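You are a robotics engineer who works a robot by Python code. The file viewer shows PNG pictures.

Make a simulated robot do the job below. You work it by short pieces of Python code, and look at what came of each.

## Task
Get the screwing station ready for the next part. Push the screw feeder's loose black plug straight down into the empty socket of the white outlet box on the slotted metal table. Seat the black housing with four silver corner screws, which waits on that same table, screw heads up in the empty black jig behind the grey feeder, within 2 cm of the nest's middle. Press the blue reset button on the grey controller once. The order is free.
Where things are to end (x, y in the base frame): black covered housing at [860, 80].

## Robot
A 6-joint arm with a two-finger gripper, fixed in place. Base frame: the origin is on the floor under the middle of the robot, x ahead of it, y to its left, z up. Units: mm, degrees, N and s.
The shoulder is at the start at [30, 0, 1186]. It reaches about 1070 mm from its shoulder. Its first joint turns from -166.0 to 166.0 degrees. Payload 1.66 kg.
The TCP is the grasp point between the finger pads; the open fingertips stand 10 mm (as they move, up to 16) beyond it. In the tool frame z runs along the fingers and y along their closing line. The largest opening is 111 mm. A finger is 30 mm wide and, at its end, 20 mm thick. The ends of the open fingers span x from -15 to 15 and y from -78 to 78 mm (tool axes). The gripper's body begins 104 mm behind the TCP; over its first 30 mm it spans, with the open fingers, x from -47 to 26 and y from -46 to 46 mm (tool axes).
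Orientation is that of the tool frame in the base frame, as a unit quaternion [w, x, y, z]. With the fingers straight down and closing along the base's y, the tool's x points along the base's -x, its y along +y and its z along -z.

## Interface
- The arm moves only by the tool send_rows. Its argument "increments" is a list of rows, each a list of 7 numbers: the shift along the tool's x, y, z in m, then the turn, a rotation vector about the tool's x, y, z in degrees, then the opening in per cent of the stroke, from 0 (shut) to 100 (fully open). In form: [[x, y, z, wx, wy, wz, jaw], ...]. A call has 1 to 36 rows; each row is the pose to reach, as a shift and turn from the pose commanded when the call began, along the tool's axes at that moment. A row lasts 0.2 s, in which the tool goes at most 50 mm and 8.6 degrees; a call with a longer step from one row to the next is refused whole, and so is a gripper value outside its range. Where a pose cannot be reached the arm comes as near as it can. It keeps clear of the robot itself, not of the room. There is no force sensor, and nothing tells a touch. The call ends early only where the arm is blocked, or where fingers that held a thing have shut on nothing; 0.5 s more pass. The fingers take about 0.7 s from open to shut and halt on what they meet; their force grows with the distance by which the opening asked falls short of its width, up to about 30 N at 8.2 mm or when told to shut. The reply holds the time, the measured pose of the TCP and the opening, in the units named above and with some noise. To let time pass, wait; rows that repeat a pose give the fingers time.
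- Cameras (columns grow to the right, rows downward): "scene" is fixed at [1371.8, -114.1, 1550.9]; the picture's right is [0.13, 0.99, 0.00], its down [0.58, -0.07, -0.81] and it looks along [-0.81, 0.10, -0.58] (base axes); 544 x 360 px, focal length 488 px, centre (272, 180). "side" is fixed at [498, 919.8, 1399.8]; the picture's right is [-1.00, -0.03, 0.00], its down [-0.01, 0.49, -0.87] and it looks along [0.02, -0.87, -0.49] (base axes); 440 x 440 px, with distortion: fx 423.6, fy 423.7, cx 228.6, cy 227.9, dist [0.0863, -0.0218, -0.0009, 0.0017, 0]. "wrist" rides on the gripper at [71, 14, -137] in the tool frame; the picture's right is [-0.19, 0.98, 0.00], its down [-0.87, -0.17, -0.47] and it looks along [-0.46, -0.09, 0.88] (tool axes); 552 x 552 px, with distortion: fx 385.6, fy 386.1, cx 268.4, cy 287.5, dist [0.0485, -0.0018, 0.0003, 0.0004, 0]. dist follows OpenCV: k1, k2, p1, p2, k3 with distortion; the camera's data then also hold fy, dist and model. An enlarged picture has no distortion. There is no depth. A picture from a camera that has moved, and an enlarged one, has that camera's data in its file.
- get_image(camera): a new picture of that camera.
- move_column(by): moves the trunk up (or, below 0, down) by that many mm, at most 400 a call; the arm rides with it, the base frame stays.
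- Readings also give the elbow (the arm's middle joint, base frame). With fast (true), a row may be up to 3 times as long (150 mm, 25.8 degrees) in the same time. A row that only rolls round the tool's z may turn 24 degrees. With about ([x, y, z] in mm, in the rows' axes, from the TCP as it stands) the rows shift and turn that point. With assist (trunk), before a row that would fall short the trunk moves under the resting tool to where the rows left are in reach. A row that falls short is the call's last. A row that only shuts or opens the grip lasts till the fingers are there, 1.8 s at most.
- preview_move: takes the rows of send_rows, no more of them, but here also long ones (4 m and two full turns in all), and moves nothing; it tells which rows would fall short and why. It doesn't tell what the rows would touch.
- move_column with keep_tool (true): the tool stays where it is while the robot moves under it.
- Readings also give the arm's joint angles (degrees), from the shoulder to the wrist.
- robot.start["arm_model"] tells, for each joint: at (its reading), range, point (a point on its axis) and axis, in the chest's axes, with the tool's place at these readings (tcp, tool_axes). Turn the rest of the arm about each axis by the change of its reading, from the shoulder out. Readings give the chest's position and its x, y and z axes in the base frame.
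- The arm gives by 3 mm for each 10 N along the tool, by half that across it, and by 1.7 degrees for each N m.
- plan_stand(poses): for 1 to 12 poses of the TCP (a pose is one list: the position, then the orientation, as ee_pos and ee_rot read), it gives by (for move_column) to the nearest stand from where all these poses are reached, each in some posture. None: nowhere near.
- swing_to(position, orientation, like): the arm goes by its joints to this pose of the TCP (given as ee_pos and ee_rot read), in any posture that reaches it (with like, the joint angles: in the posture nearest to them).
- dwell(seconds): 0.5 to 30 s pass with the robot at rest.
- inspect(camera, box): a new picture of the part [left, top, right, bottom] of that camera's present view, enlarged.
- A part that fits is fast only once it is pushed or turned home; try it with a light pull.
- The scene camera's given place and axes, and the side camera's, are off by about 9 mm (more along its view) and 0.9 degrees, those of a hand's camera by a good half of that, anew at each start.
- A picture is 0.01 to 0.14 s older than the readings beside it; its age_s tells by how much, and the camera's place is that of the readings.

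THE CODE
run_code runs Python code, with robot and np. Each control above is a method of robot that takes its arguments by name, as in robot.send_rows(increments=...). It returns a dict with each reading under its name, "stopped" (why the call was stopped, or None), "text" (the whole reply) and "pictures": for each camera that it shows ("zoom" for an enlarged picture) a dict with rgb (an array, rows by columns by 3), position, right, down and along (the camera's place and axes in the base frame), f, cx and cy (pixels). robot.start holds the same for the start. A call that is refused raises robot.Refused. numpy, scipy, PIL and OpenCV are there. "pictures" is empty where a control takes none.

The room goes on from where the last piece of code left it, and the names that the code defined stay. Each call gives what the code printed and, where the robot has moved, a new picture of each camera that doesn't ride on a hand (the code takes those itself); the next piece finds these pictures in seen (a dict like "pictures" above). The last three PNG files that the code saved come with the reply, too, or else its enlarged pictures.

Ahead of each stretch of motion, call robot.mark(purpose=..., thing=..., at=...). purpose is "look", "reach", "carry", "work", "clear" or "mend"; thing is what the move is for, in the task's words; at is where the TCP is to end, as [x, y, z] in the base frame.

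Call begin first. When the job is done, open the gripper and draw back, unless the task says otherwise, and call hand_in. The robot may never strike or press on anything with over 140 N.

Request:
begin()

```text
The code runs in /workdir/runs/start0.
time_s: 0.0
ee_pos: [393.3, 163.6, 1203.4]
ee_rot: [0.0, 0.0, 1.0, 0.0]
gripper_width: 110.6
joint angles: [-24.2, -4.6, 0.0, 107.9, 0.0, 90.0, 24.2]
elbow: [3.9, -13.4, 1559.0]
trunk travel left (down, up): [-183.0, 407.0]
chest position: [-0.3, -0.5, 1185.0]
chest axes: [[1.0, -0.0002, 0.0], [0.0002, 1.0, 0.0], [0.0, 0.0, 1.0]]
at 0 s; pictures: scene, side
```

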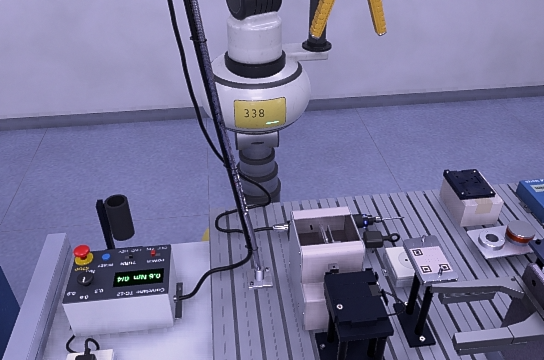

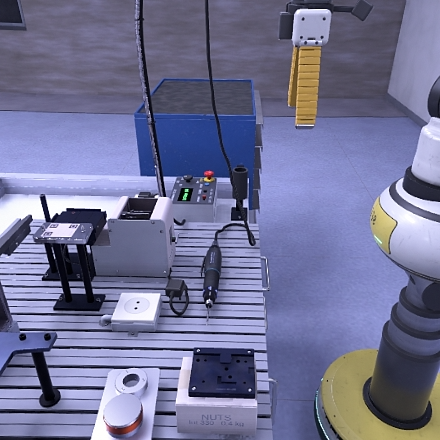

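```python
import numpy as np
from PIL import Image
print(robot.start.keys())
print({k:v for k,v in robot.start.items() if k not in('pictures',)})
for c,p in robot.start['pictures'].items():
    print(c,{k:v for k,v in p.items() if k!='rgb'})
r=robot.inspect(camera='scene',box=[280,150,544,360])
r2=robot.inspect(camera='side',box=[20,170,280,440])
r3=robot.get_image(camera='wrist')
Image.fromarray(r['pictures']['zoom']['rgb']).save('a.png')
Image.fromarray(r2['pictures']['zoom']['rgb']).save('b.png')
Image.fromarray(r3['pictures']['wrist']['rgb']).save('c.png')
for p in (r['pictures']['zoom'],r3['pictures']['wrist']): print({k:v for k,v in p.items() if k!='rgb'}, p['rgb'].shape)
```

```text
dict_keys(['stopped', 'text', 'time_s', 'ee_pos', 'ee_rot', 'gripper_width', 'joint angles', 'elbow', 'trunk travel left (down, up)', 'chest position', 'chest axes', 'pictures', 'arm_model'])
{'stopped': None, 'text': 'time_s: 0.0\nee_pos: [393.3, 163.6, 1203.4]\nee_rot: [0.0, 0.0, 1.0, 0.0]\ngripper_width: 110.6\njoint angles: [-24.2, -4.6, 0.0, 107.9, 0.0, 90.0, 24.2]\nelbow: [3.9, -13.4, 1559.0]\ntrunk travel left (down, up): [-183.0, 407.0]\nchest position: [-0.3, -0.5, 1185.0]\nchest axes: [[1.0, -0.0002, 0.0], [0.0002, 1.0, 0.0], [0.0, 0.0, 1.0]]', 'time_s': 0.0, 'ee_pos': [393.3, 163.6, 1203.4], 'ee_rot': [0.0, 0.0, 1.0, 0.0], 'gripper_width': 110.6, 'joint angles': [-24.2, -4.6, 0.0, 107.9, 0.0, 90.0, 24.2], 'elbow': [3.9, -13.4, 1559.0], 'trunk travel left (down, up)': [-183.0, 407.0], 'chest position': [-0.3, -0.5, 1185.0], 'chest axes': [[1.0, -0.0002, 0.0], [0.0002, 1.0, 0.0], [0.0, 0.0, 1.0]], 'arm_model': {'at': [-24.2, -4.56, 0.0, 107.86, 0.0, 90.0, 24.2], 'range': [[-164.0, 164.0], [-52.0, 84.0], [0.0, 0.0], [28.0, 167.0], [-164.0, 164.0], [-115.0, 115.0], [-172.0, 172.0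]], 'point': [[30.0, 0.0, -167.5], [30.0, 0.0, 0.0], [21.9, -3.7, 112.0], [2.8, -12.2, 373.2], [302.9, 122.6, 267.2], [394.1, 163.6, 267.2], [394.1, 163.6, 202.2]], 'axis': [[0.0, 0.0, -1.0], [0.0, 0.0, 0.0], [0.0, 0.0, 0.0], [0.0, 0.0, 0.0], [0.9122, 0.4099, 0.0], [-0.4099, 0.9121, 0.0], [0.0, 0.0, -1.0]], 'slides': [False, False, False, False, False, False, False], 'tcp': [394.1, 163.6, 17.4], 'tool_axes': [[-1.0, 0.0001, 0.0], [0.0002, 1.0, 0.0], [0.0, 0.0, -1.0]]}}
scene {'position': array([1371.8, -114.1, 1550.9]), 'right': array([0.1286, 0.9917, 0.    ]), 'down': array([ 0.5772, -0.0748, -0.8132]), 'along': array([-0.8064,  0.1046, -0.582 ]), 'f': 488.3, 'cx': 272.0, 'cy': 180.0, 'age_s': 0.091}
wrist {'position': array([ 323.1,  177.9, 1340.6]), 'right': array([ 0.1897,  0.9818, -0.0015]), 'down': array([ 0.8655, -0.1665,  0.4723]), 'along': array([ 0.4635, -0.091 , -0.8814]), 'f': 385.6, 'cx': 268.4, 'cy': 287.5, 'fy': 386.1, 'dist': array([ 0.0485, -0.0018,  0.0003,  0.0004,  0.    ]), 'model': 'radial', 'age_s': 0.096}
side {'position': array([ 498. ,  919.8, 1399.8]), 'right': array([-0.9996, -0.028 ,  0.    ]), 'down': array([-0.0139,  0.4943, -0.8692]), 'along': array([ 0.0244, -0.8688, -0.4945]), 'f': 423.6, 'cx': 228.6, 'cy': 227.9, 'fy': 423.7, 'dist': array([ 0.0863, -0.0218, -0.0009,  0.0017,  0.    ]), 'model': 'radial', 'age_s': 0.102}
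{'position': array([1371.8, -114.1, 1550.9]), 'right': array([0.1286, 0.9917, 0.    ]), 'down': array([ 0.5772, -0.0748, -0.8132]), 'along': array([-0.8064,  0.1046, -0.582 ]), 'f': 837.1, 'cx': 77.7, 'cy': 51.4, 'age_s': 0.091} (360, 544, 3)
{'position': array([ 323.1,  177.9, 1340.6]), 'right': array([ 0.1897,  0.9818, -0.0015]), 'down': array([ 0.8655, -0.1665,  0.4723]), 'along': array([ 0.4635, -0.091 , -0.8814]), 'f': 385.6, 'cx': 268.4, 'cy': 287.5, 'fy': 386.1, 'dist': array([ 0.0485, -0.0018,  0.0003,  0.0004,  0.    ]), 'model': 'radial', 'age_s': 0.096} (552, 552, 3)
at 0 s; pictures: a.png, b.png, c.png
```

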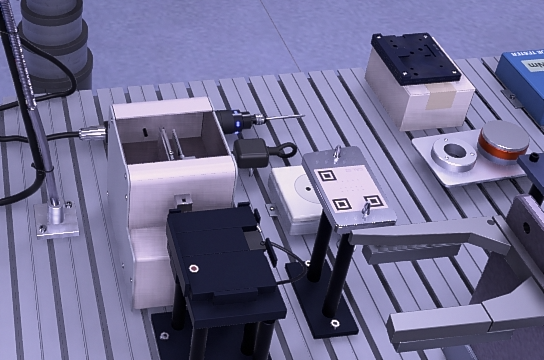

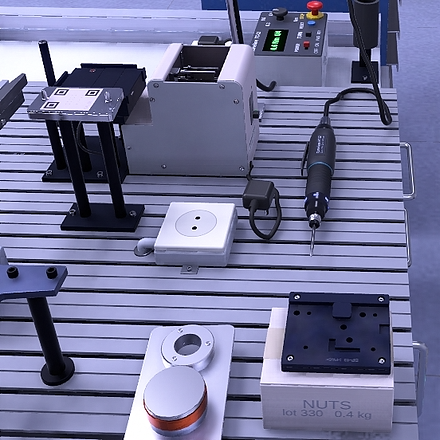

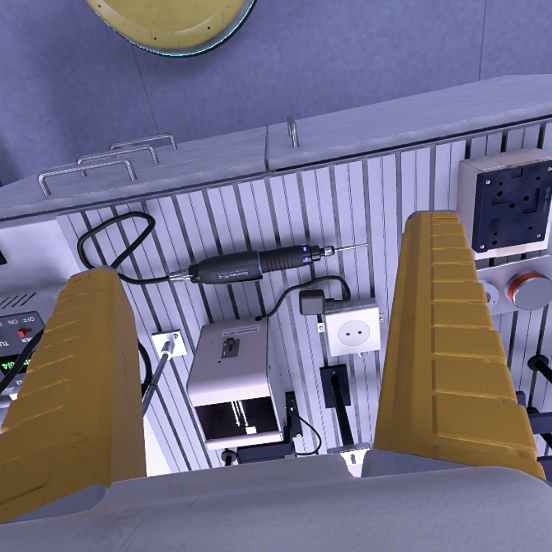

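```python
import cv2, pickle
from scipy.spatial.transform import Rotation as R
def zoom(cam,box,name=None):
    p=robot.inspect(camera=cam,box=[int(b) for b in box])['pictures']['zoom']
    if name: Image.fromarray(p['rgb']).save(name)
    return p
def big(p,name,s=2):
    im=Image.fromarray(p['rgb']); im.resize((int(im.width*s),int(im.height*s)),Image.LANCZOS).save(name)
def ray(p,u,v):
    fy=p.get('fy',p['f'])
    if 'dist' in p and p['dist'] is not None:
        K=np.array([[p['f'],0,p['cx']],[0,fy,p['cy']],[0,0,1]])
        x,y=cv2.undistortPoints(np.array([[[u,v]]],float),K,np.array(p['dist'],float))[0,0]
    else: x,y=(u-p['cx'])/p['f'],(v-p['cy'])/fy
    d=x*np.array(p['right'])+y*np.array(p['down'])+np.array(p['along'])
    return np.array(p['position'],float),d/np.linalg.norm(d)
def tri(*rays):
    A=np.zeros((3,3));b=np.zeros(3)
    for o,d in rays:
        M=np.eye(3)-np.outer(d,d);A+=M;b+=M@o
    X=np.linalg.solve(A,b)
    return X,[round(float(np.linalg.norm(np.cross(X-o,d))),1) for o,d in rays]
def onz(p,u,v,z):
    o,d=ray(p,u,v);return o+d*(z-o[2])/d[2]
Z={}
Z['w_plug']=zoom('wrist',[280,265,390,375]);big(Z['w_plug'],'a.png',1.5)
Z['s_plug']=zoom('side',[100,250,200,350]);big(Z['s_plug'],'b.png')
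Z['c_plug']=zoom('scene',[345,215,450,285]);big(Z['c_plug'],'c.png')
for k in Z: print(k,{a:b for a,b in Z[k].items() if a!='rgb'},Z[k]['rgb'].shape)
```

```text
w_plug {'position': array([ 323.1,  177.9, 1340.6]), 'right': array([ 0.1897,  0.9818, -0.0015]), 'down': array([ 0.8655, -0.1665,  0.4723]), 'along': array([ 0.4635, -0.091 , -0.8814]), 'f': 1942.2, 'cx': -57.9, 'cy': 113.0, 'age_s': 0.096} (552, 552, 3)
s_plug {'position': array([ 498. ,  919.8, 1399.8]), 'right': array([-0.9996, -0.028 ,  0.    ]), 'down': array([-0.0139,  0.4943, -0.8692]), 'along': array([ 0.0244, -0.8688, -0.4945]), 'f': 1876.0, 'cx': 565.9, 'cy': -97.5, 'age_s': 0.102} (440, 440, 3)
c_plug {'position': array([1371.8, -114.1, 1550.9]), 'right': array([0.1286, 0.9917, 0.    ]), 'down': array([ 0.5772, -0.0748, -0.8132]), 'along': array([-0.8064,  0.1046, -0.582 ]), 'f': 2511.4, 'cx': -373.4, 'cy': -180.0, 'age_s': 0.091} (360, 544, 3)
at 0 s; pictures: a.png, b.png, c.png
```

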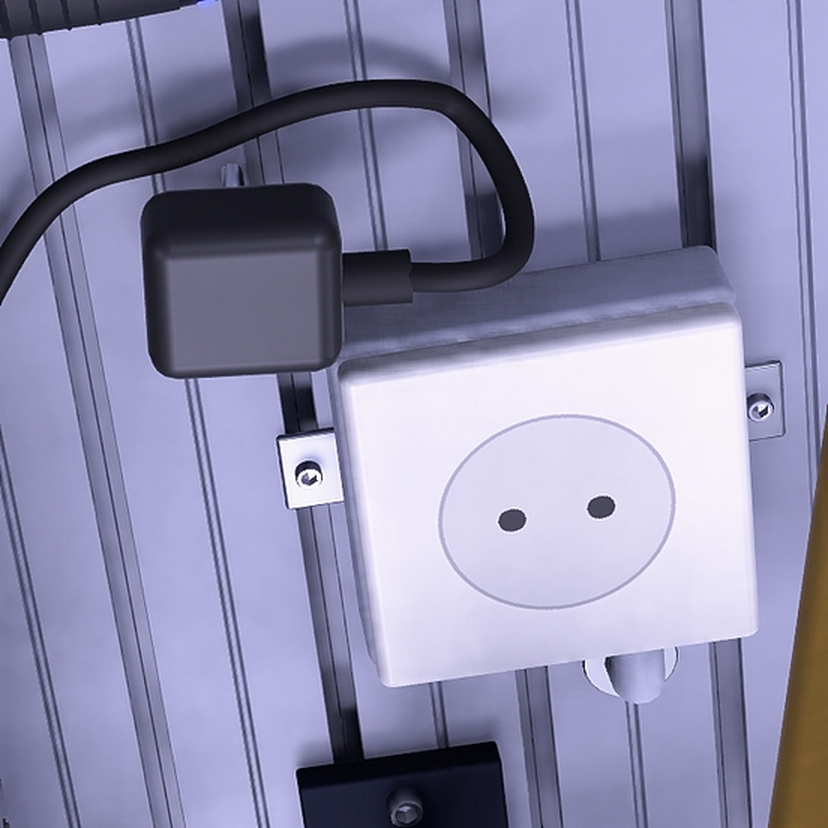

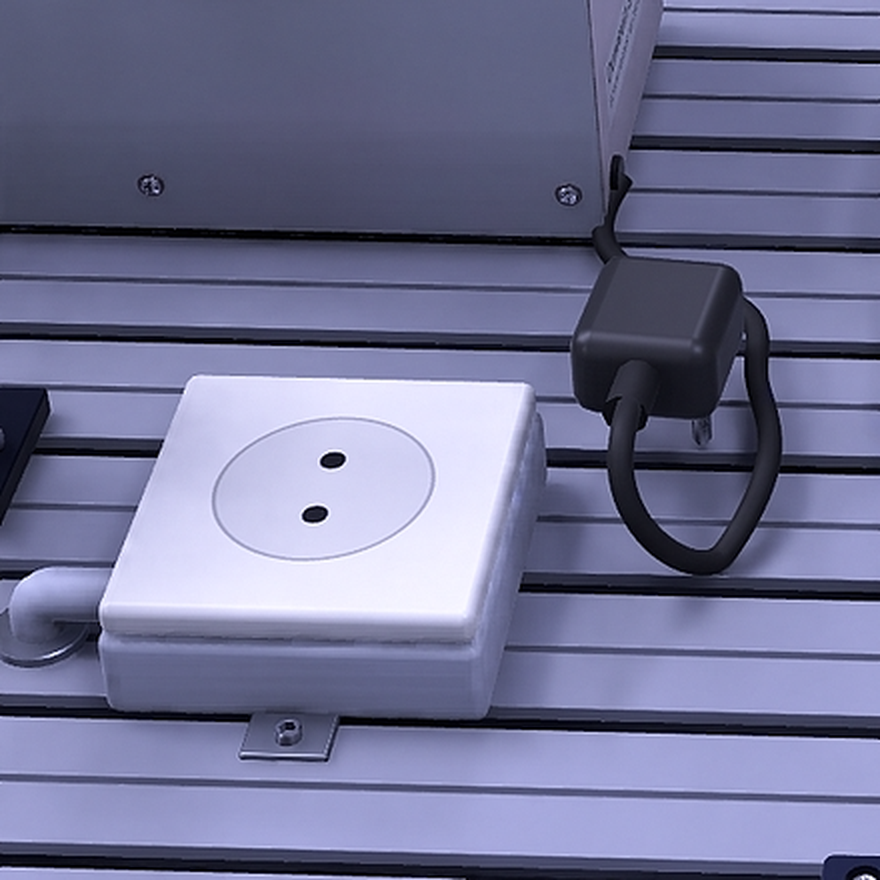

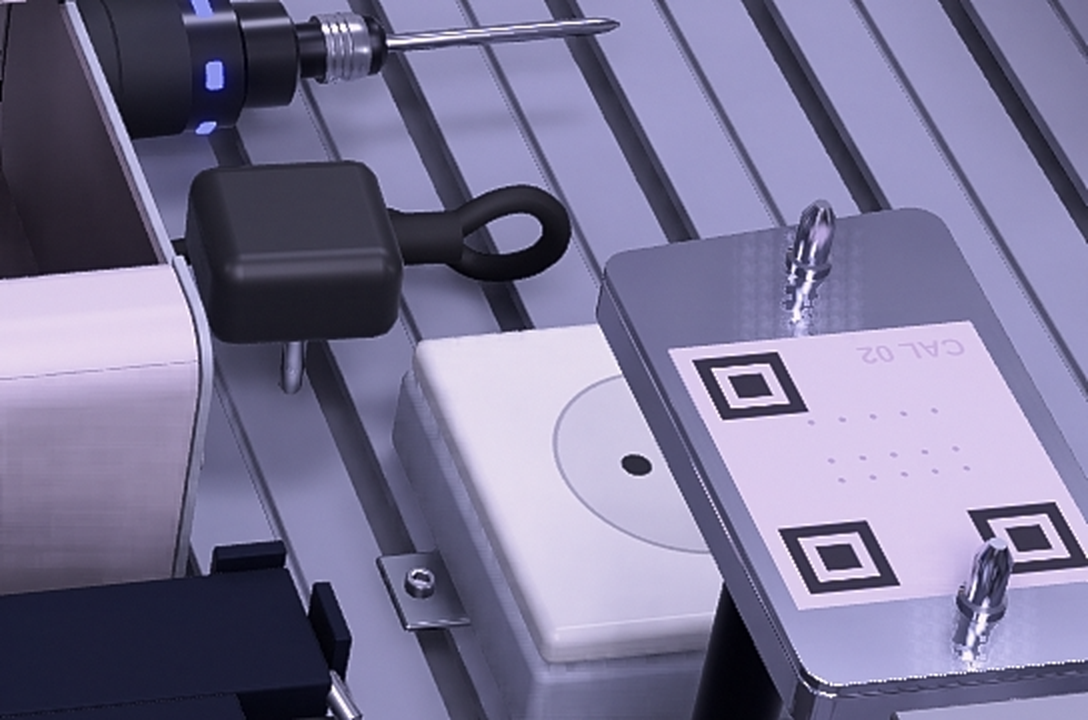

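```python
Z['w_h']=zoom('wrist',[442,145,552,265]);big(Z['w_h'],'a.png',1.5)
Z['s_h']=zoom('side',[165,335,270,440]);big(Z['s_h'],'b.png')
Z['c_h']=zoom('scene',[420,160,525,230]);big(Z['c_h'],'c.png')
```

```text
at 0 s; pictures: a.png, b.png, c.png
```

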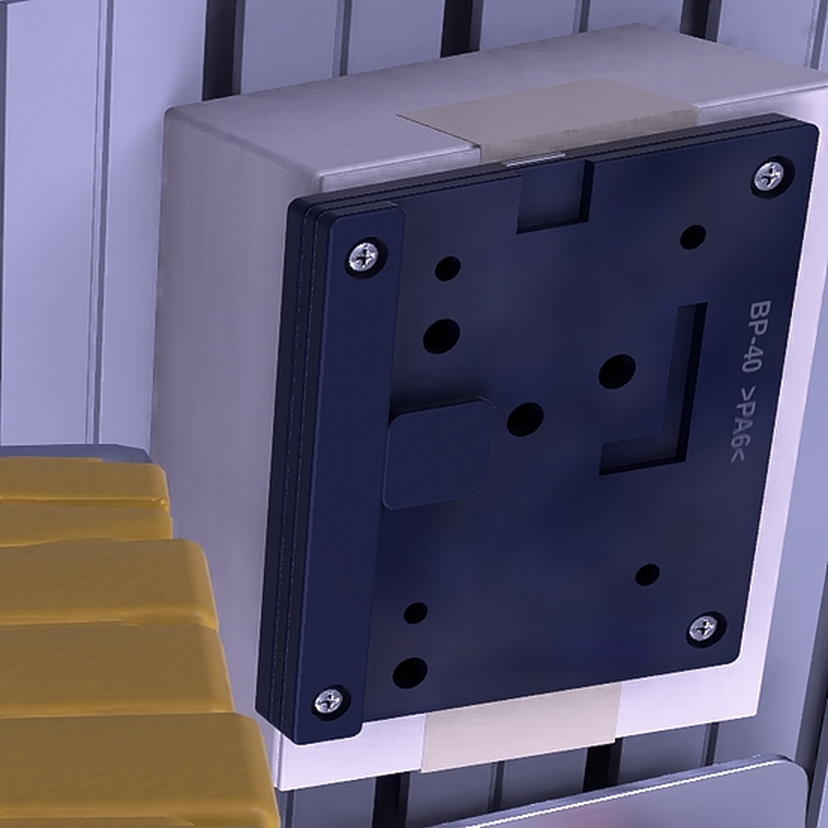

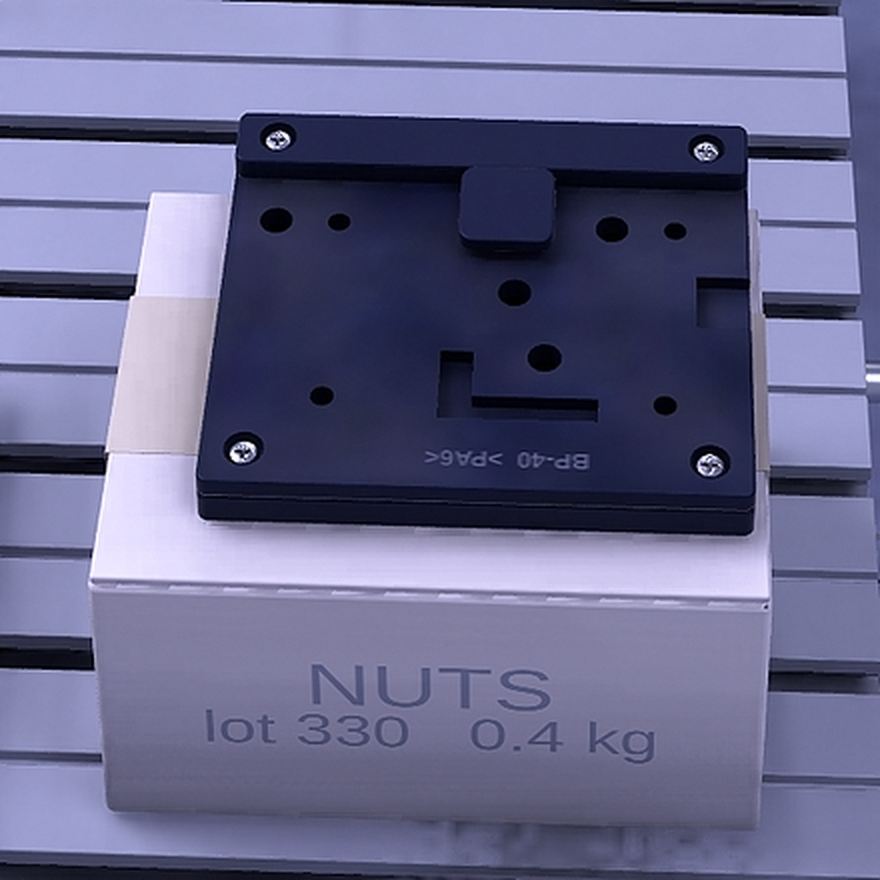

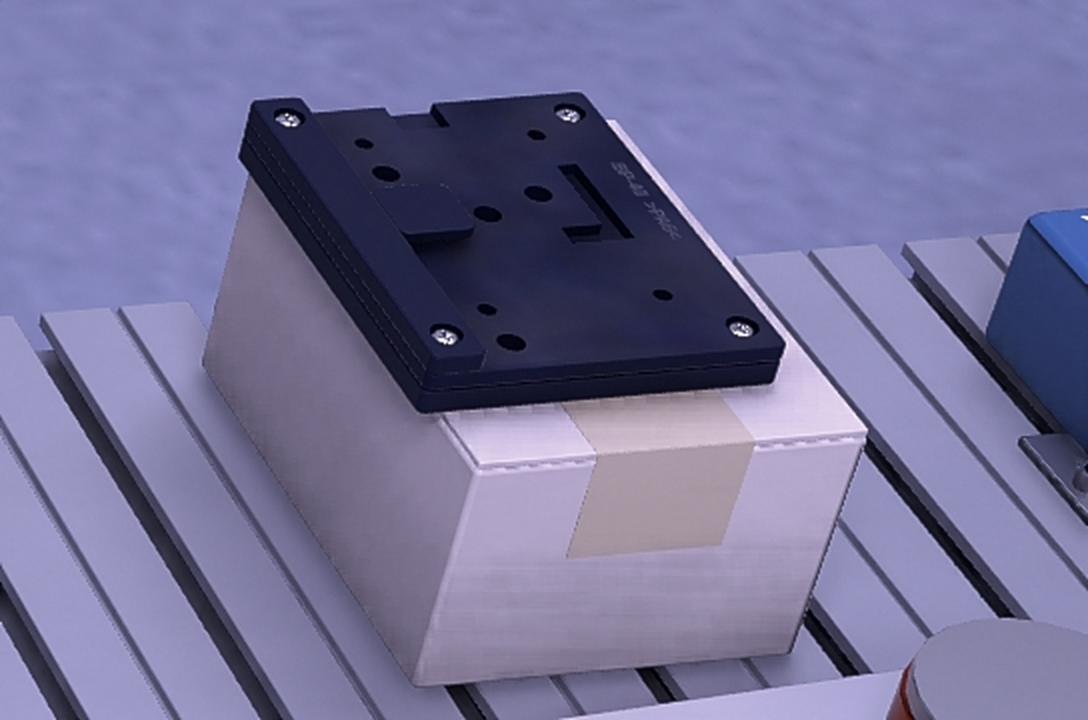

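```python
Z['w_j']=zoom('wrist',[215,380,335,480]);big(Z['w_j'],'a.png',1.5)
Z['s_j']=zoom('side',[25,180,125,280]);big(Z['s_j'],'b.png')
Z['c_j']=zoom('scene',[300,255,430,345]);big(Z['c_j'],'c.png')
```

```text
at 0 s; pictures: a.png, b.png, c.png
```

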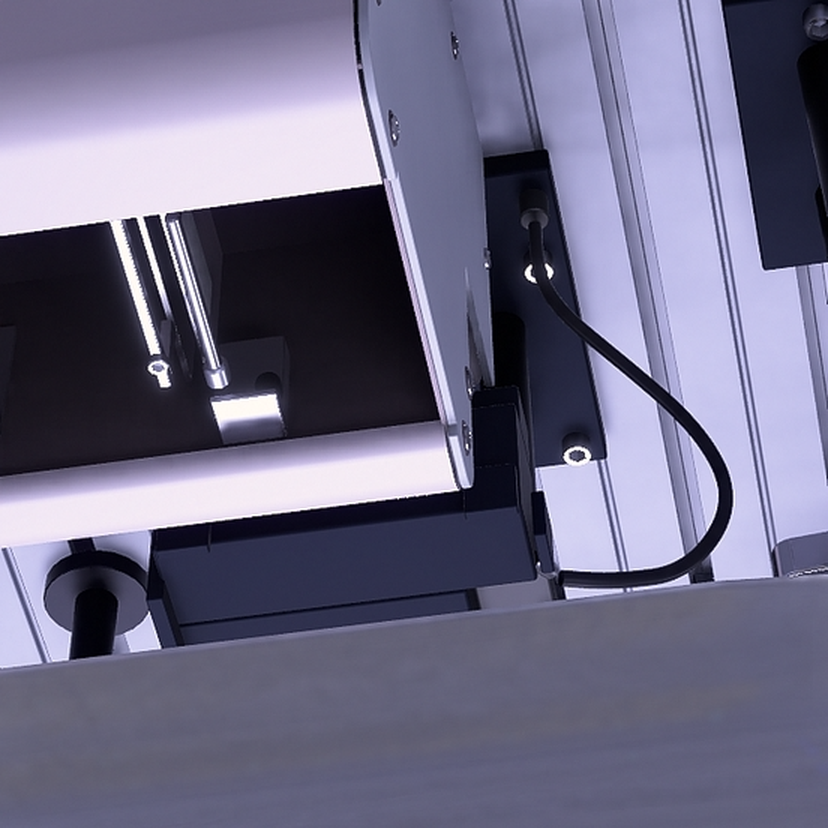

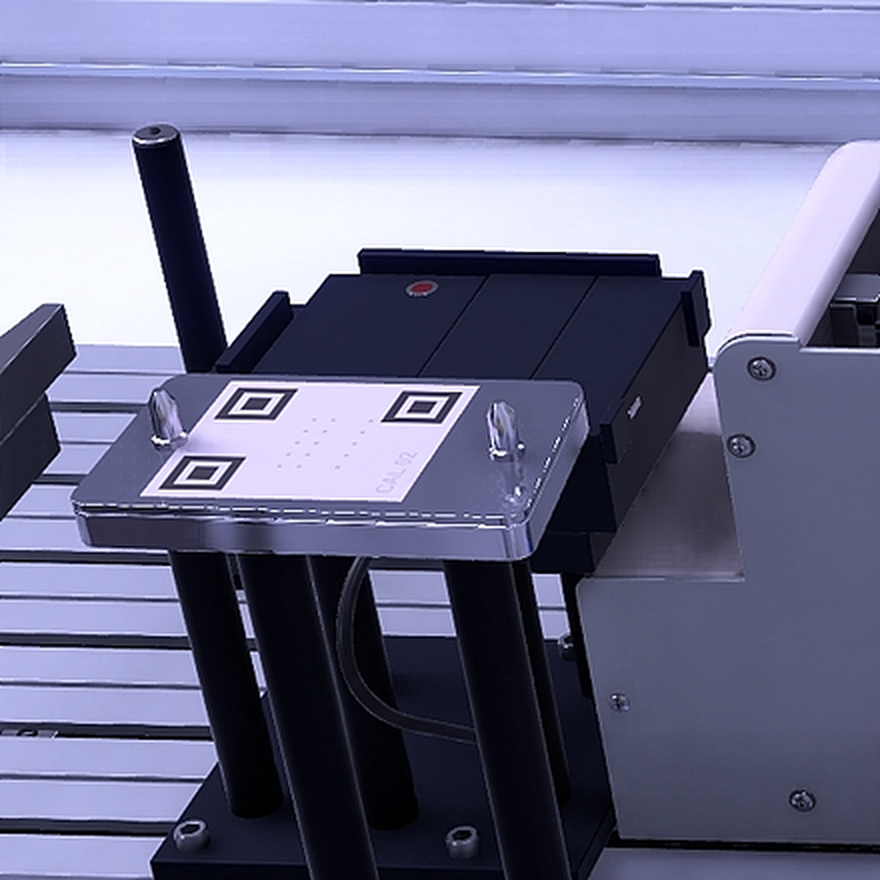

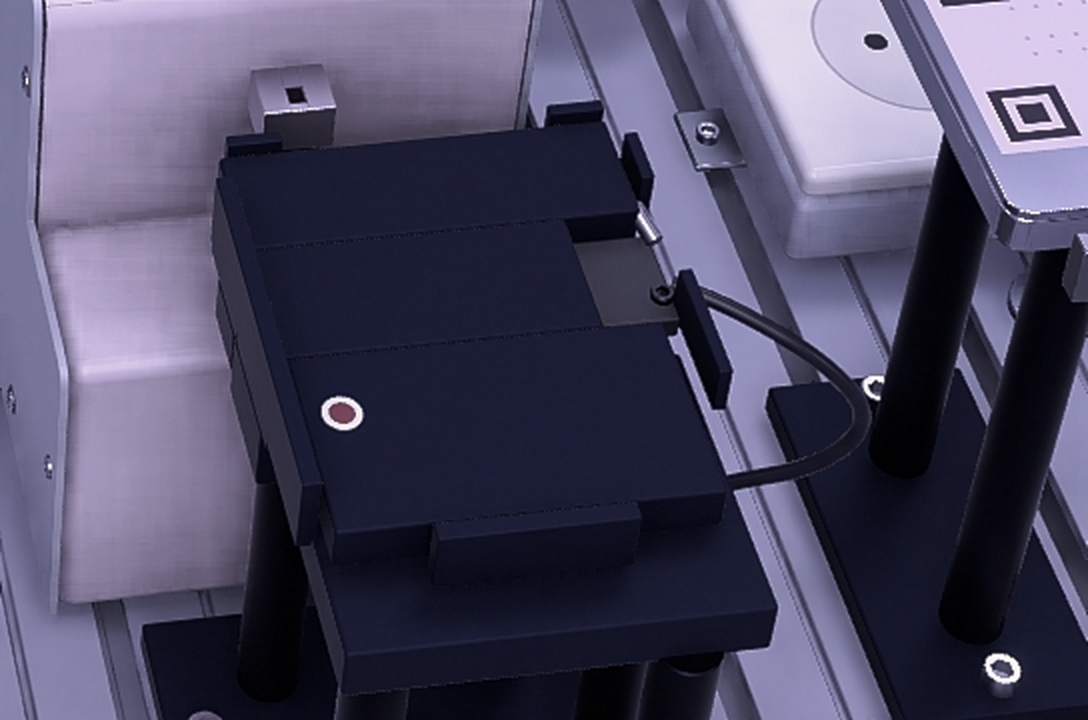

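```python
Z['s_b']=zoom('side',[160,155,240,235]);big(Z['s_b'],'b.png')
Z['c_b']=zoom('scene',[60,230,180,310]);big(Z['c_b'],'c.png')
Z['c_all']=zoom('scene',[0,100,330,360]);big(Z['c_all'],'a.png')
```

```text
at 0 s; pictures: b.png, c.png, a.png
```

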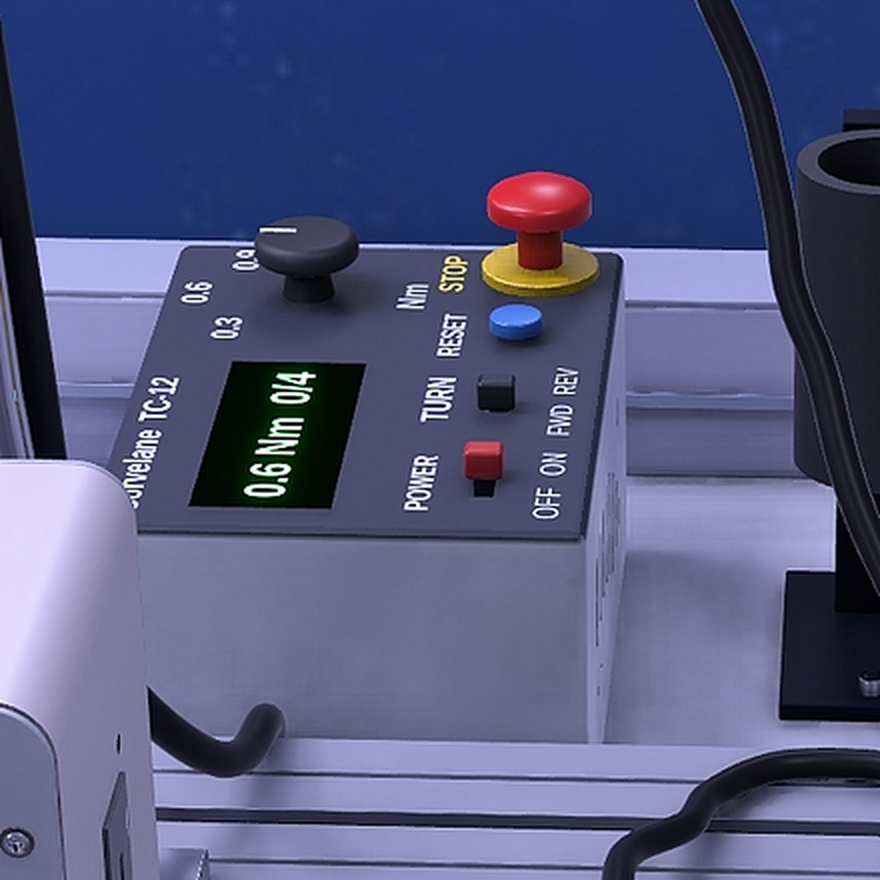

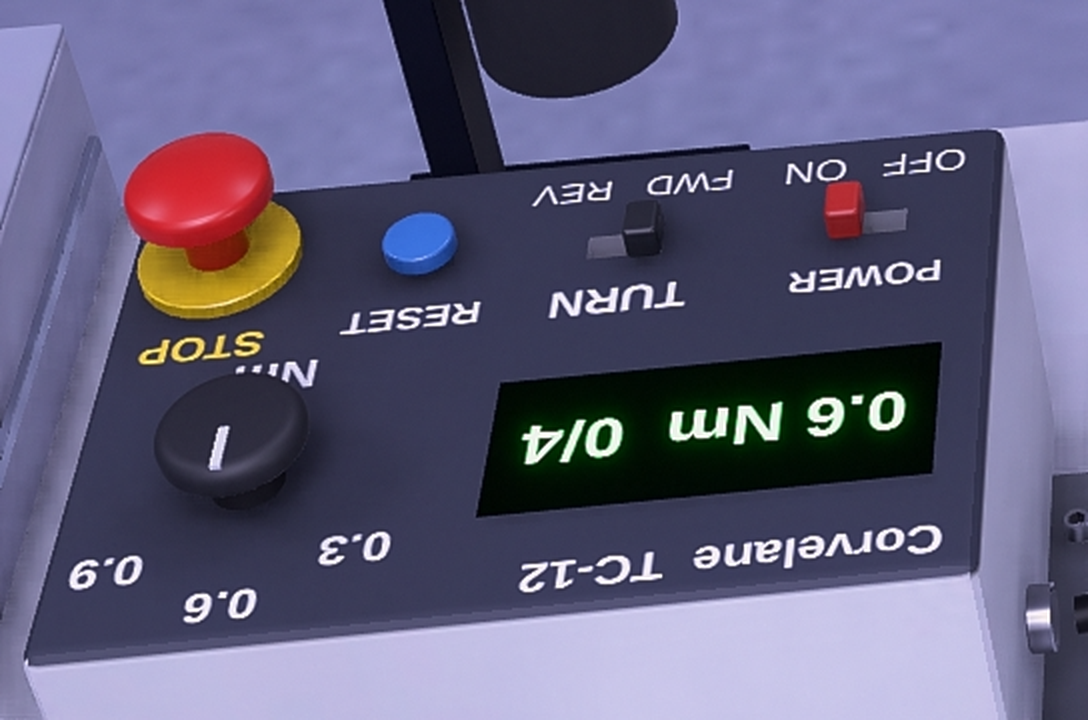

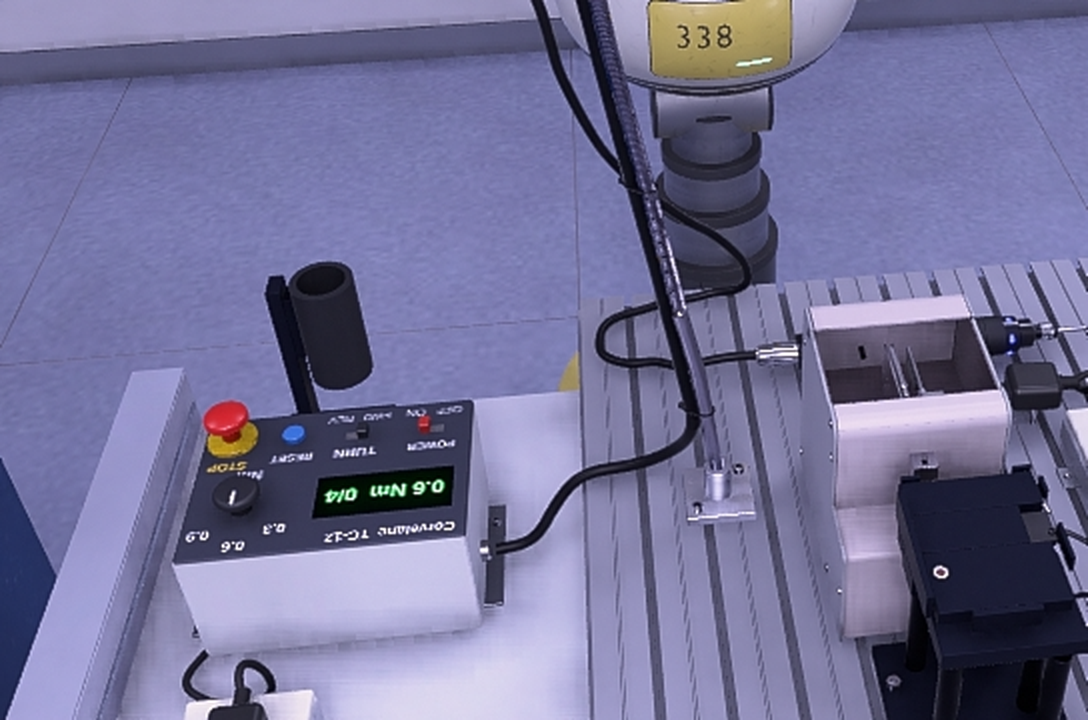

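```python
from scipy.optimize import least_squares
S0=robot.start
def q2R(q): return R.from_quat([q[1],q[2],q[3],q[0]])
def R2q(r):
    q=r.as_quat(); return [q[3],q[0],q[1],q[2]]
for k in Z:
    Z[k]['cam']={'w':'wrist','s':'side','c':'scene'}[k[0]]
    Z[k]['s']=1.5 if k[0]=='w' else 2
OBS=[]
def add(name,*lst):
    for k,u,v in lst: OBS.append((name,k,u/Z[k]['s'],v/Z[k]['s']))
add('hA',('w_h',363,257),('s_h',706,151),('c_h',288,119))
add('hB',('w_h',769,176),('s_h',710,465),('c_h',568,115))
add('hC',('w_h',328,702),('s_h',277,139),('c_h',444,336))
add('hD',('w_h',703,628),('s_h',242,452),('c_h',740,328))
add('hh1',('w_h',525,419),('s_h',514,292),('c_h',487,214))
add('hh2',('w_h',647,575),('s_h',321,396),('c_h',662,295))
add('hh3',('w_h',692,237),('s_h',665,405),('c_h',536,135))
add('hh4',('w_h',409,672),('s_h',276,220),('c_h',511,342))
add('hh5',('w_h',447,268),('s_h',675,231),('c_h',364,143))
add('H1',('w_plug',512,520),('s_plug',333,460),('c_plug',636,464))
add('H2',('w_plug',601,507),('s_plug',314,514))
add('tab1',('w_plug',308,475),('c_plug',420,578))
add('tab2',('w_plug',761,408),('s_plug',288,727))
add('reset',('s_b',516,316),('c_b',419,237))
add('d1',('s_b',233,362),('c_b',477,517))
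add('d2',('s_b',366,364),('c_b',500,382))
add('d3',('s_b',332,508),('c_b',941,342))
add('d4',('s_b',189,505),('c_b',933,472))
add('estop',('s_b',540,190),('c_b',198,180))
add('turn',('s_b',496,380),('c_b',643,213))
add('knob',('s_b',307,236),('c_b',230,428))
add('jdot',('s_j',421,288),('c_j',342,413))
add('q1',('s_j',421,406),('c_plug',750,385))
add('q2',('s_j',254,404),('c_plug',839,556))
add('q3',('s_j',198,473),('c_plug',1031,538))
CAMS=['scene','side','wrist']
CAL={c:np.zeros(6) for c in CAMS}
def corr(p,cal=None):
    cal=CAL[p['cam']] if cal is None else cal
    M=np.array([p['right'],p['down'],p['along']],float).T
    U,_,Vt=np.linalg.svd(M);M=U@Vt
    M2=M@R.from_rotvec(np.radians(cal[3:])).as_matrix()
    q=dict(p);q['position']=np.array(p['position'])+M@cal[:3]
    q['right'],q['down'],q['along']=M2.T
    return q
def proj(p,X):
    X=np.atleast_2d(X)-np.array(p['position'])
    x=X@np.array(p['right'])/(X@np.array(p['along']));y=X@np.array(p['down'])/(X@np.array(p['along']))
    if 'dist' in p and p['dist'] is not None:
        k1,k2,p1,p2,k3=p['dist'];r2=x*x+y*y;g=1+k1*r2+k2*r2**2+k3*r2**3
        x,y=x*g+2*p1*x*y+p2*(r2+2*x*x),y*g+p1*(r2+2*y*y)+2*p2*x*y
    return np.squeeze(np.c_[p['cx']+p['f']*x,p['cy']+p.get('fy',p['f'])*y])
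KNOWN={}
LEVEL=[['hh1','hh2','hh3','hh4','hh5'],['H1','H2'],['q1','q2','q3'],['d1','d2','d3','d4'],['tab1','tab2']]
def BA(verbose=True):
    global PTS
    names=sorted({o[0] for o in OBS})
    X0=[]
    for n in names:
        if n in KNOWN: X0.append(np.array(KNOWN[n][0],float))
        else: X0.append(tri(*[ray(corr(Z[k]),u,v) for m,k,u,v in OBS if m==n])[0])
    x0=np.r_[np.concatenate([CAL[c] for c in CAMS]),np.concatenate(X0)]
    sig={'scene':[5,5,9,.55,.55,.55],'side':[5,5,9,.55,.55,.55],'wrist':[3,3,5,.3,.3,.3]}
    keys={o[1] for o in OBS}
    def f(x,show=False):
        cal={c:x[6*i:6*i+6] for i,c in enumerate(CAMS)}
        P=dict(zip(names,x[18:].reshape(-1,3)))
        C={k:corr(Z[k],cal[Z[k]['cam']]) for k in keys}
        r=[cal[c]/sig[c] for c in CAMS]
        for n,k,u,v in OBS:
            dist=np.linalg.norm(P[n]-C[k]['position'])
            e=(proj(C[k],P[n])-[u,v])/C[k]['f']*dist
            if show and np.abs(e).max()>0.8: print('  res',n,k,e.round(1))
            r.append(e/(0.5 if Z[k]['cam']=='wrist' else 0.4))
        for n in KNOWN:
            if n in P: r.append((P[n]-KNOWN[n][0])/KNOWN[n][1])
        for L in LEVEL:
            z=np.array([P[n][2] for n in L if n in P]); r.append((z-z.mean())/0.3)
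        return np.concatenate(r)
    s=least_squares(f,x0,loss='soft_l1',f_scale=2)
    f(s.x,True)
    for i,c in enumerate(CAMS): CAL[c]=s.x[6*i:6*i+6]
    PTS=dict(zip(names,s.x[18:].reshape(-1,3)))
    sd=np.sqrt(np.diag(np.linalg.inv(s.jac.T@s.jac)))
    for i,c in enumerate(CAMS): print(c,CAL[c].round(2),sd[6*i:6*i+6].round(2))
    if verbose:
        for i,n in enumerate(names): print(n,PTS[n].round(1),sd[18+3*i:21+3*i].round(1))
np.set_printoptions(suppress=True,linewidth=150)
BA()
def snap(key,cam,box,name,s=None):
    p=zoom(cam,box);p['cam']=cam;p['s']=s or (1.5 if cam=='wrist' else 2);Z[key]=p
    if name: big(p,name,p['s'])
    return p
snap('c_f0','scene',[295,0,400,60],'a.png');snap('s_f0','side',[265,65,340,140],'b.png');snap('w_f0','wrist',[0,0,552,552],'c.png',2)
```

```text
scene [-3.17 -0.34  1.01 -0.48 -0.42  0.28] [4.29 4.27 7.15 0.21 0.21 0.2 ]
side [-2.3   1.8   7.44 -0.08  0.25 -0.36] [3.75 3.88 6.1  0.19 0.24 0.22]
wrist [ 1.29 -0.25 -3.39 -0.07  0.16 -0.27] [2.8  2.72 3.84 0.24 0.22 0.22]
H1 [700.2 238.3 829.3] [3.7 3.3 4.3]
H2 [700.4 257.3 829.3] [3.7 3.3 4.3]
d1 [ 685.6 -351.5  819. ] [4.7 5.2 5.1]
d2 [ 645.9 -351.7  819. ] [4.7 5.2 5.1]
d3 [ 646.  -253.9  819. ] [4.5 4.6 5. ]
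d4 [ 685.8 -253.6  819.1] [4.5 4.6 5. ]
estop [ 598.8 -420.3  846.5] [4.8 5.6 5.2]
hA [476.7 412.6 877.7] [3.3 3.7 4.3]
hB [477.  482.1 872.5] [3.4 4.  4.4]
hC [559.9 412.3 877.7] [3.3 3.6 4.2]
hD [560.  481.9 872.6] [3.4 3.9 4.3]
hh1 [512.9 445.1 873.5] [3.3 3.8 4.3]
hh2 [547.  470.  873.4] [3.4 3.9 4.3]
hh3 [484.9 470.  873.5] [3.4 3.9 4.3]
hh4 [558.8 429.  873.5] [3.4 3.7 4.3]
hh5 [482.7 429.2 873.5] [3.4 3.7 4.3]
jdot [880.   48.  932.1] [4.3 3.3 4. ]
knob [ 668.9 -402.9  837.3] [4.8 5.5 5.2]
q1 [823.4 189.4 977.5] [3.9 3.2 3.7]
q2 [861.1 189.6 977.4] [4.1 3.2 3.7]
q3 [861.5 220.4 977.5] [4.  3.2 3.7]
reset [ 602.8 -374.5  825.2] [4.7 5.4 5.2]
tab1 [699.9 197.8 802.3] [3.8 3.3 4.5]
tab2 [700.1 297.8 802.5] [3.8 3.4 4.5]
turn [ 604.8 -322.9  827.9] [4.6 5.  5.1]
at 0 s; pictures: a.png, b.png, c.png
```

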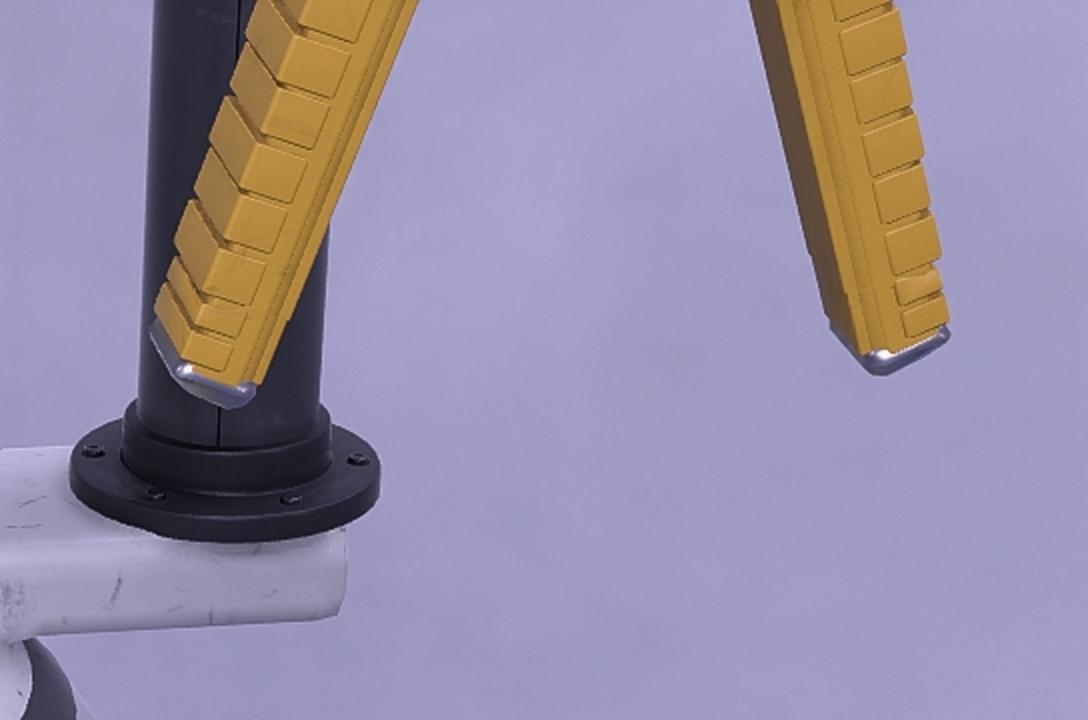

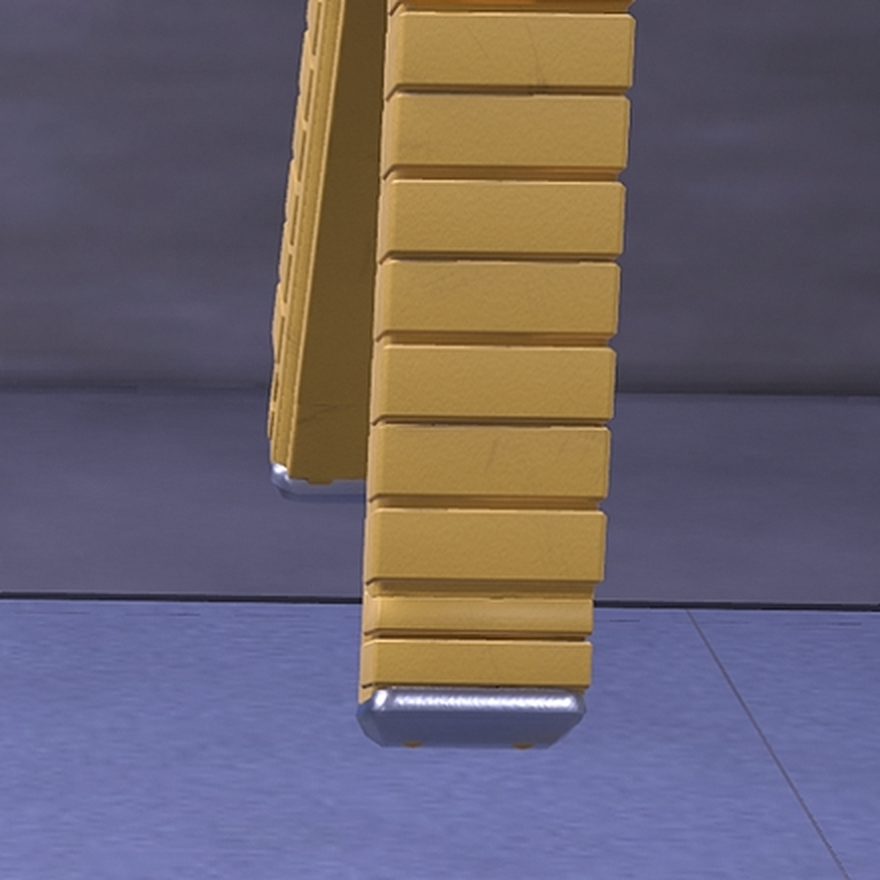

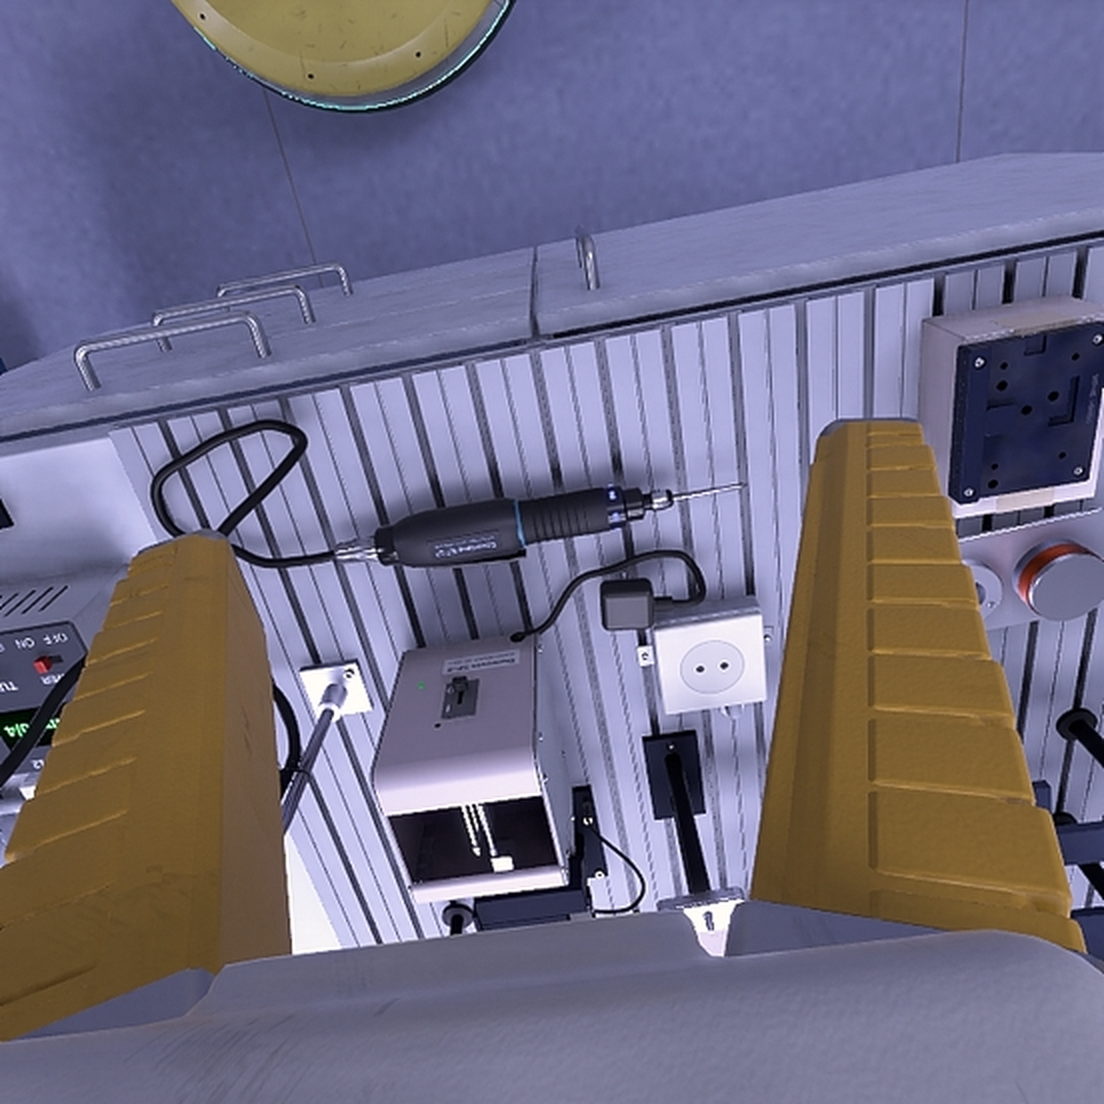

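```python
def rr(k,u,v): return ray(corr(Z[k]),u/Z[k]['s'],v/Z[k]['s'])
def oz(k,u,v,z):
    o,d=rr(k,u,v);return (o+d*(z-o[2])/d[2]).round(1)
def T(*l):
    X,e=tri(*[rr(*a) for a in l]);return X.round(1),e
print('plug top ctr',T(('w_plug',243,312),('s_plug',662,303),('c_plug',295,213)))
print('pin -x tip',T(('w_plug',232,164),('s_plug',701,446)))
print('pin +x tip', [oz('c_plug',290,393,z) for z in (800,805,810,815,820)])
print('relief end',T(('w_plug',411,277),('s_plug',626,410),('c_plug',460,237)))
for n,uv in dict(a=(222,161),b=(604,121),c=(725,490),d=(335,533),n1=(566,221),n2=(602,328)).items(): print('jig',n,oz('c_j',*uv,932))
print('fence -y top +x end',T(('c_j',303,487),('s_j',361,249)), T(('c_j',320,485),('s_j',358,255)))
print('fence -y top -x end',T(('c_j',218,179),('s_j',659,255)))
print('fence +x top -y end',T(('c_j',438,524),('s_j',274,291)))
print('fence -x top -y end',T(('c_j',227,136),('s_j',704,271)))
for n,uv in dict(a=(241,114),b=(746,127),c=(756,498),d=(196,482)).items(): print('housing',n,oz('s_h',*uv,878.5 if n in'ab' else 873.5))
print('hbottom +x+y',T(('s_h',199,519),('c_h',775,383)))
print('box top +x+y',T(('s_h',90,580),('c_h',867,432),('w_h',755,716)))
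print('box top +x-y',T(('s_h',150,193),('c_h',477,465),('w_h',277,790)))
print('box bottom +x+y',T(('s_h',106,810),('c_h',790,652)))
snap('c_j2','scene',[318,260,408,330],'a.png');snap('s_pole','side',[100,0,330,260],'b.png');snap('c_pole','scene',[60,0,420,300],'c.png')
```

```text
plug top ctr (array([630.7, 188.5, 839.4]), [1.1, 1.1, 0.1])
pin -x tip (array([621.7, 191.5, 797.1]), [0.4, 0.4])
pin +x tip [array([643.5, 188.2, 800. ]), array([648.4, 186.1, 805. ]), array([653.2, 184.1, 810. ]), array([658. , 182.1, 815. ]), array([662.9, 180. , 820. ])]
relief end (array([634.4, 223. , 832.6]), [0.2, 0.9, 0.9])
jig a [811.2  38.7 932. ]
jig b [810.9 122.1 932. ]
jig c [908.1 117.2 932. ]
jig d [908.   39.9 932. ]
jig n1 [837.2 106.1 932. ]
jig n2 [865.9 105.2 932. ]
fence -y top +x end (array([899.9,  35.1, 936.6]), [0.1, 0.1]) (array([899.7,  38.4, 936.4]), [0.3, 0.3])
fence -y top -x end (array([819.9,  35.5, 936.6]), [0.3, 0.3])
fence +x top -y end (array([913.2,  59. , 937. ]), [0.9, 0.9])
fence -x top -y end (array([806.7,  40.5, 934.8]), [0.2, 0.2])
housing a [567.5 406.9 878.5]
housing b [468.9 406.8 878.5]
housing c [469.  489.7 873.5]
housing d [567.4 489.6 873.5]
hbottom +x+y (array([567.5, 488.7, 862.6]), [0.1, 0.1])
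box top +x+y (array([585.6, 501. , 861.7]), [0.4, 0.2, 0.5])
box top +x-y (array([585.3, 411.9, 861.8]), [0.2, 0.2, 0.1])
box bottom +x+y (array([585.6, 500.9, 798. ]), [0.2, 0.2])
at 0 s; pictures: a.png, b.png, c.png
```

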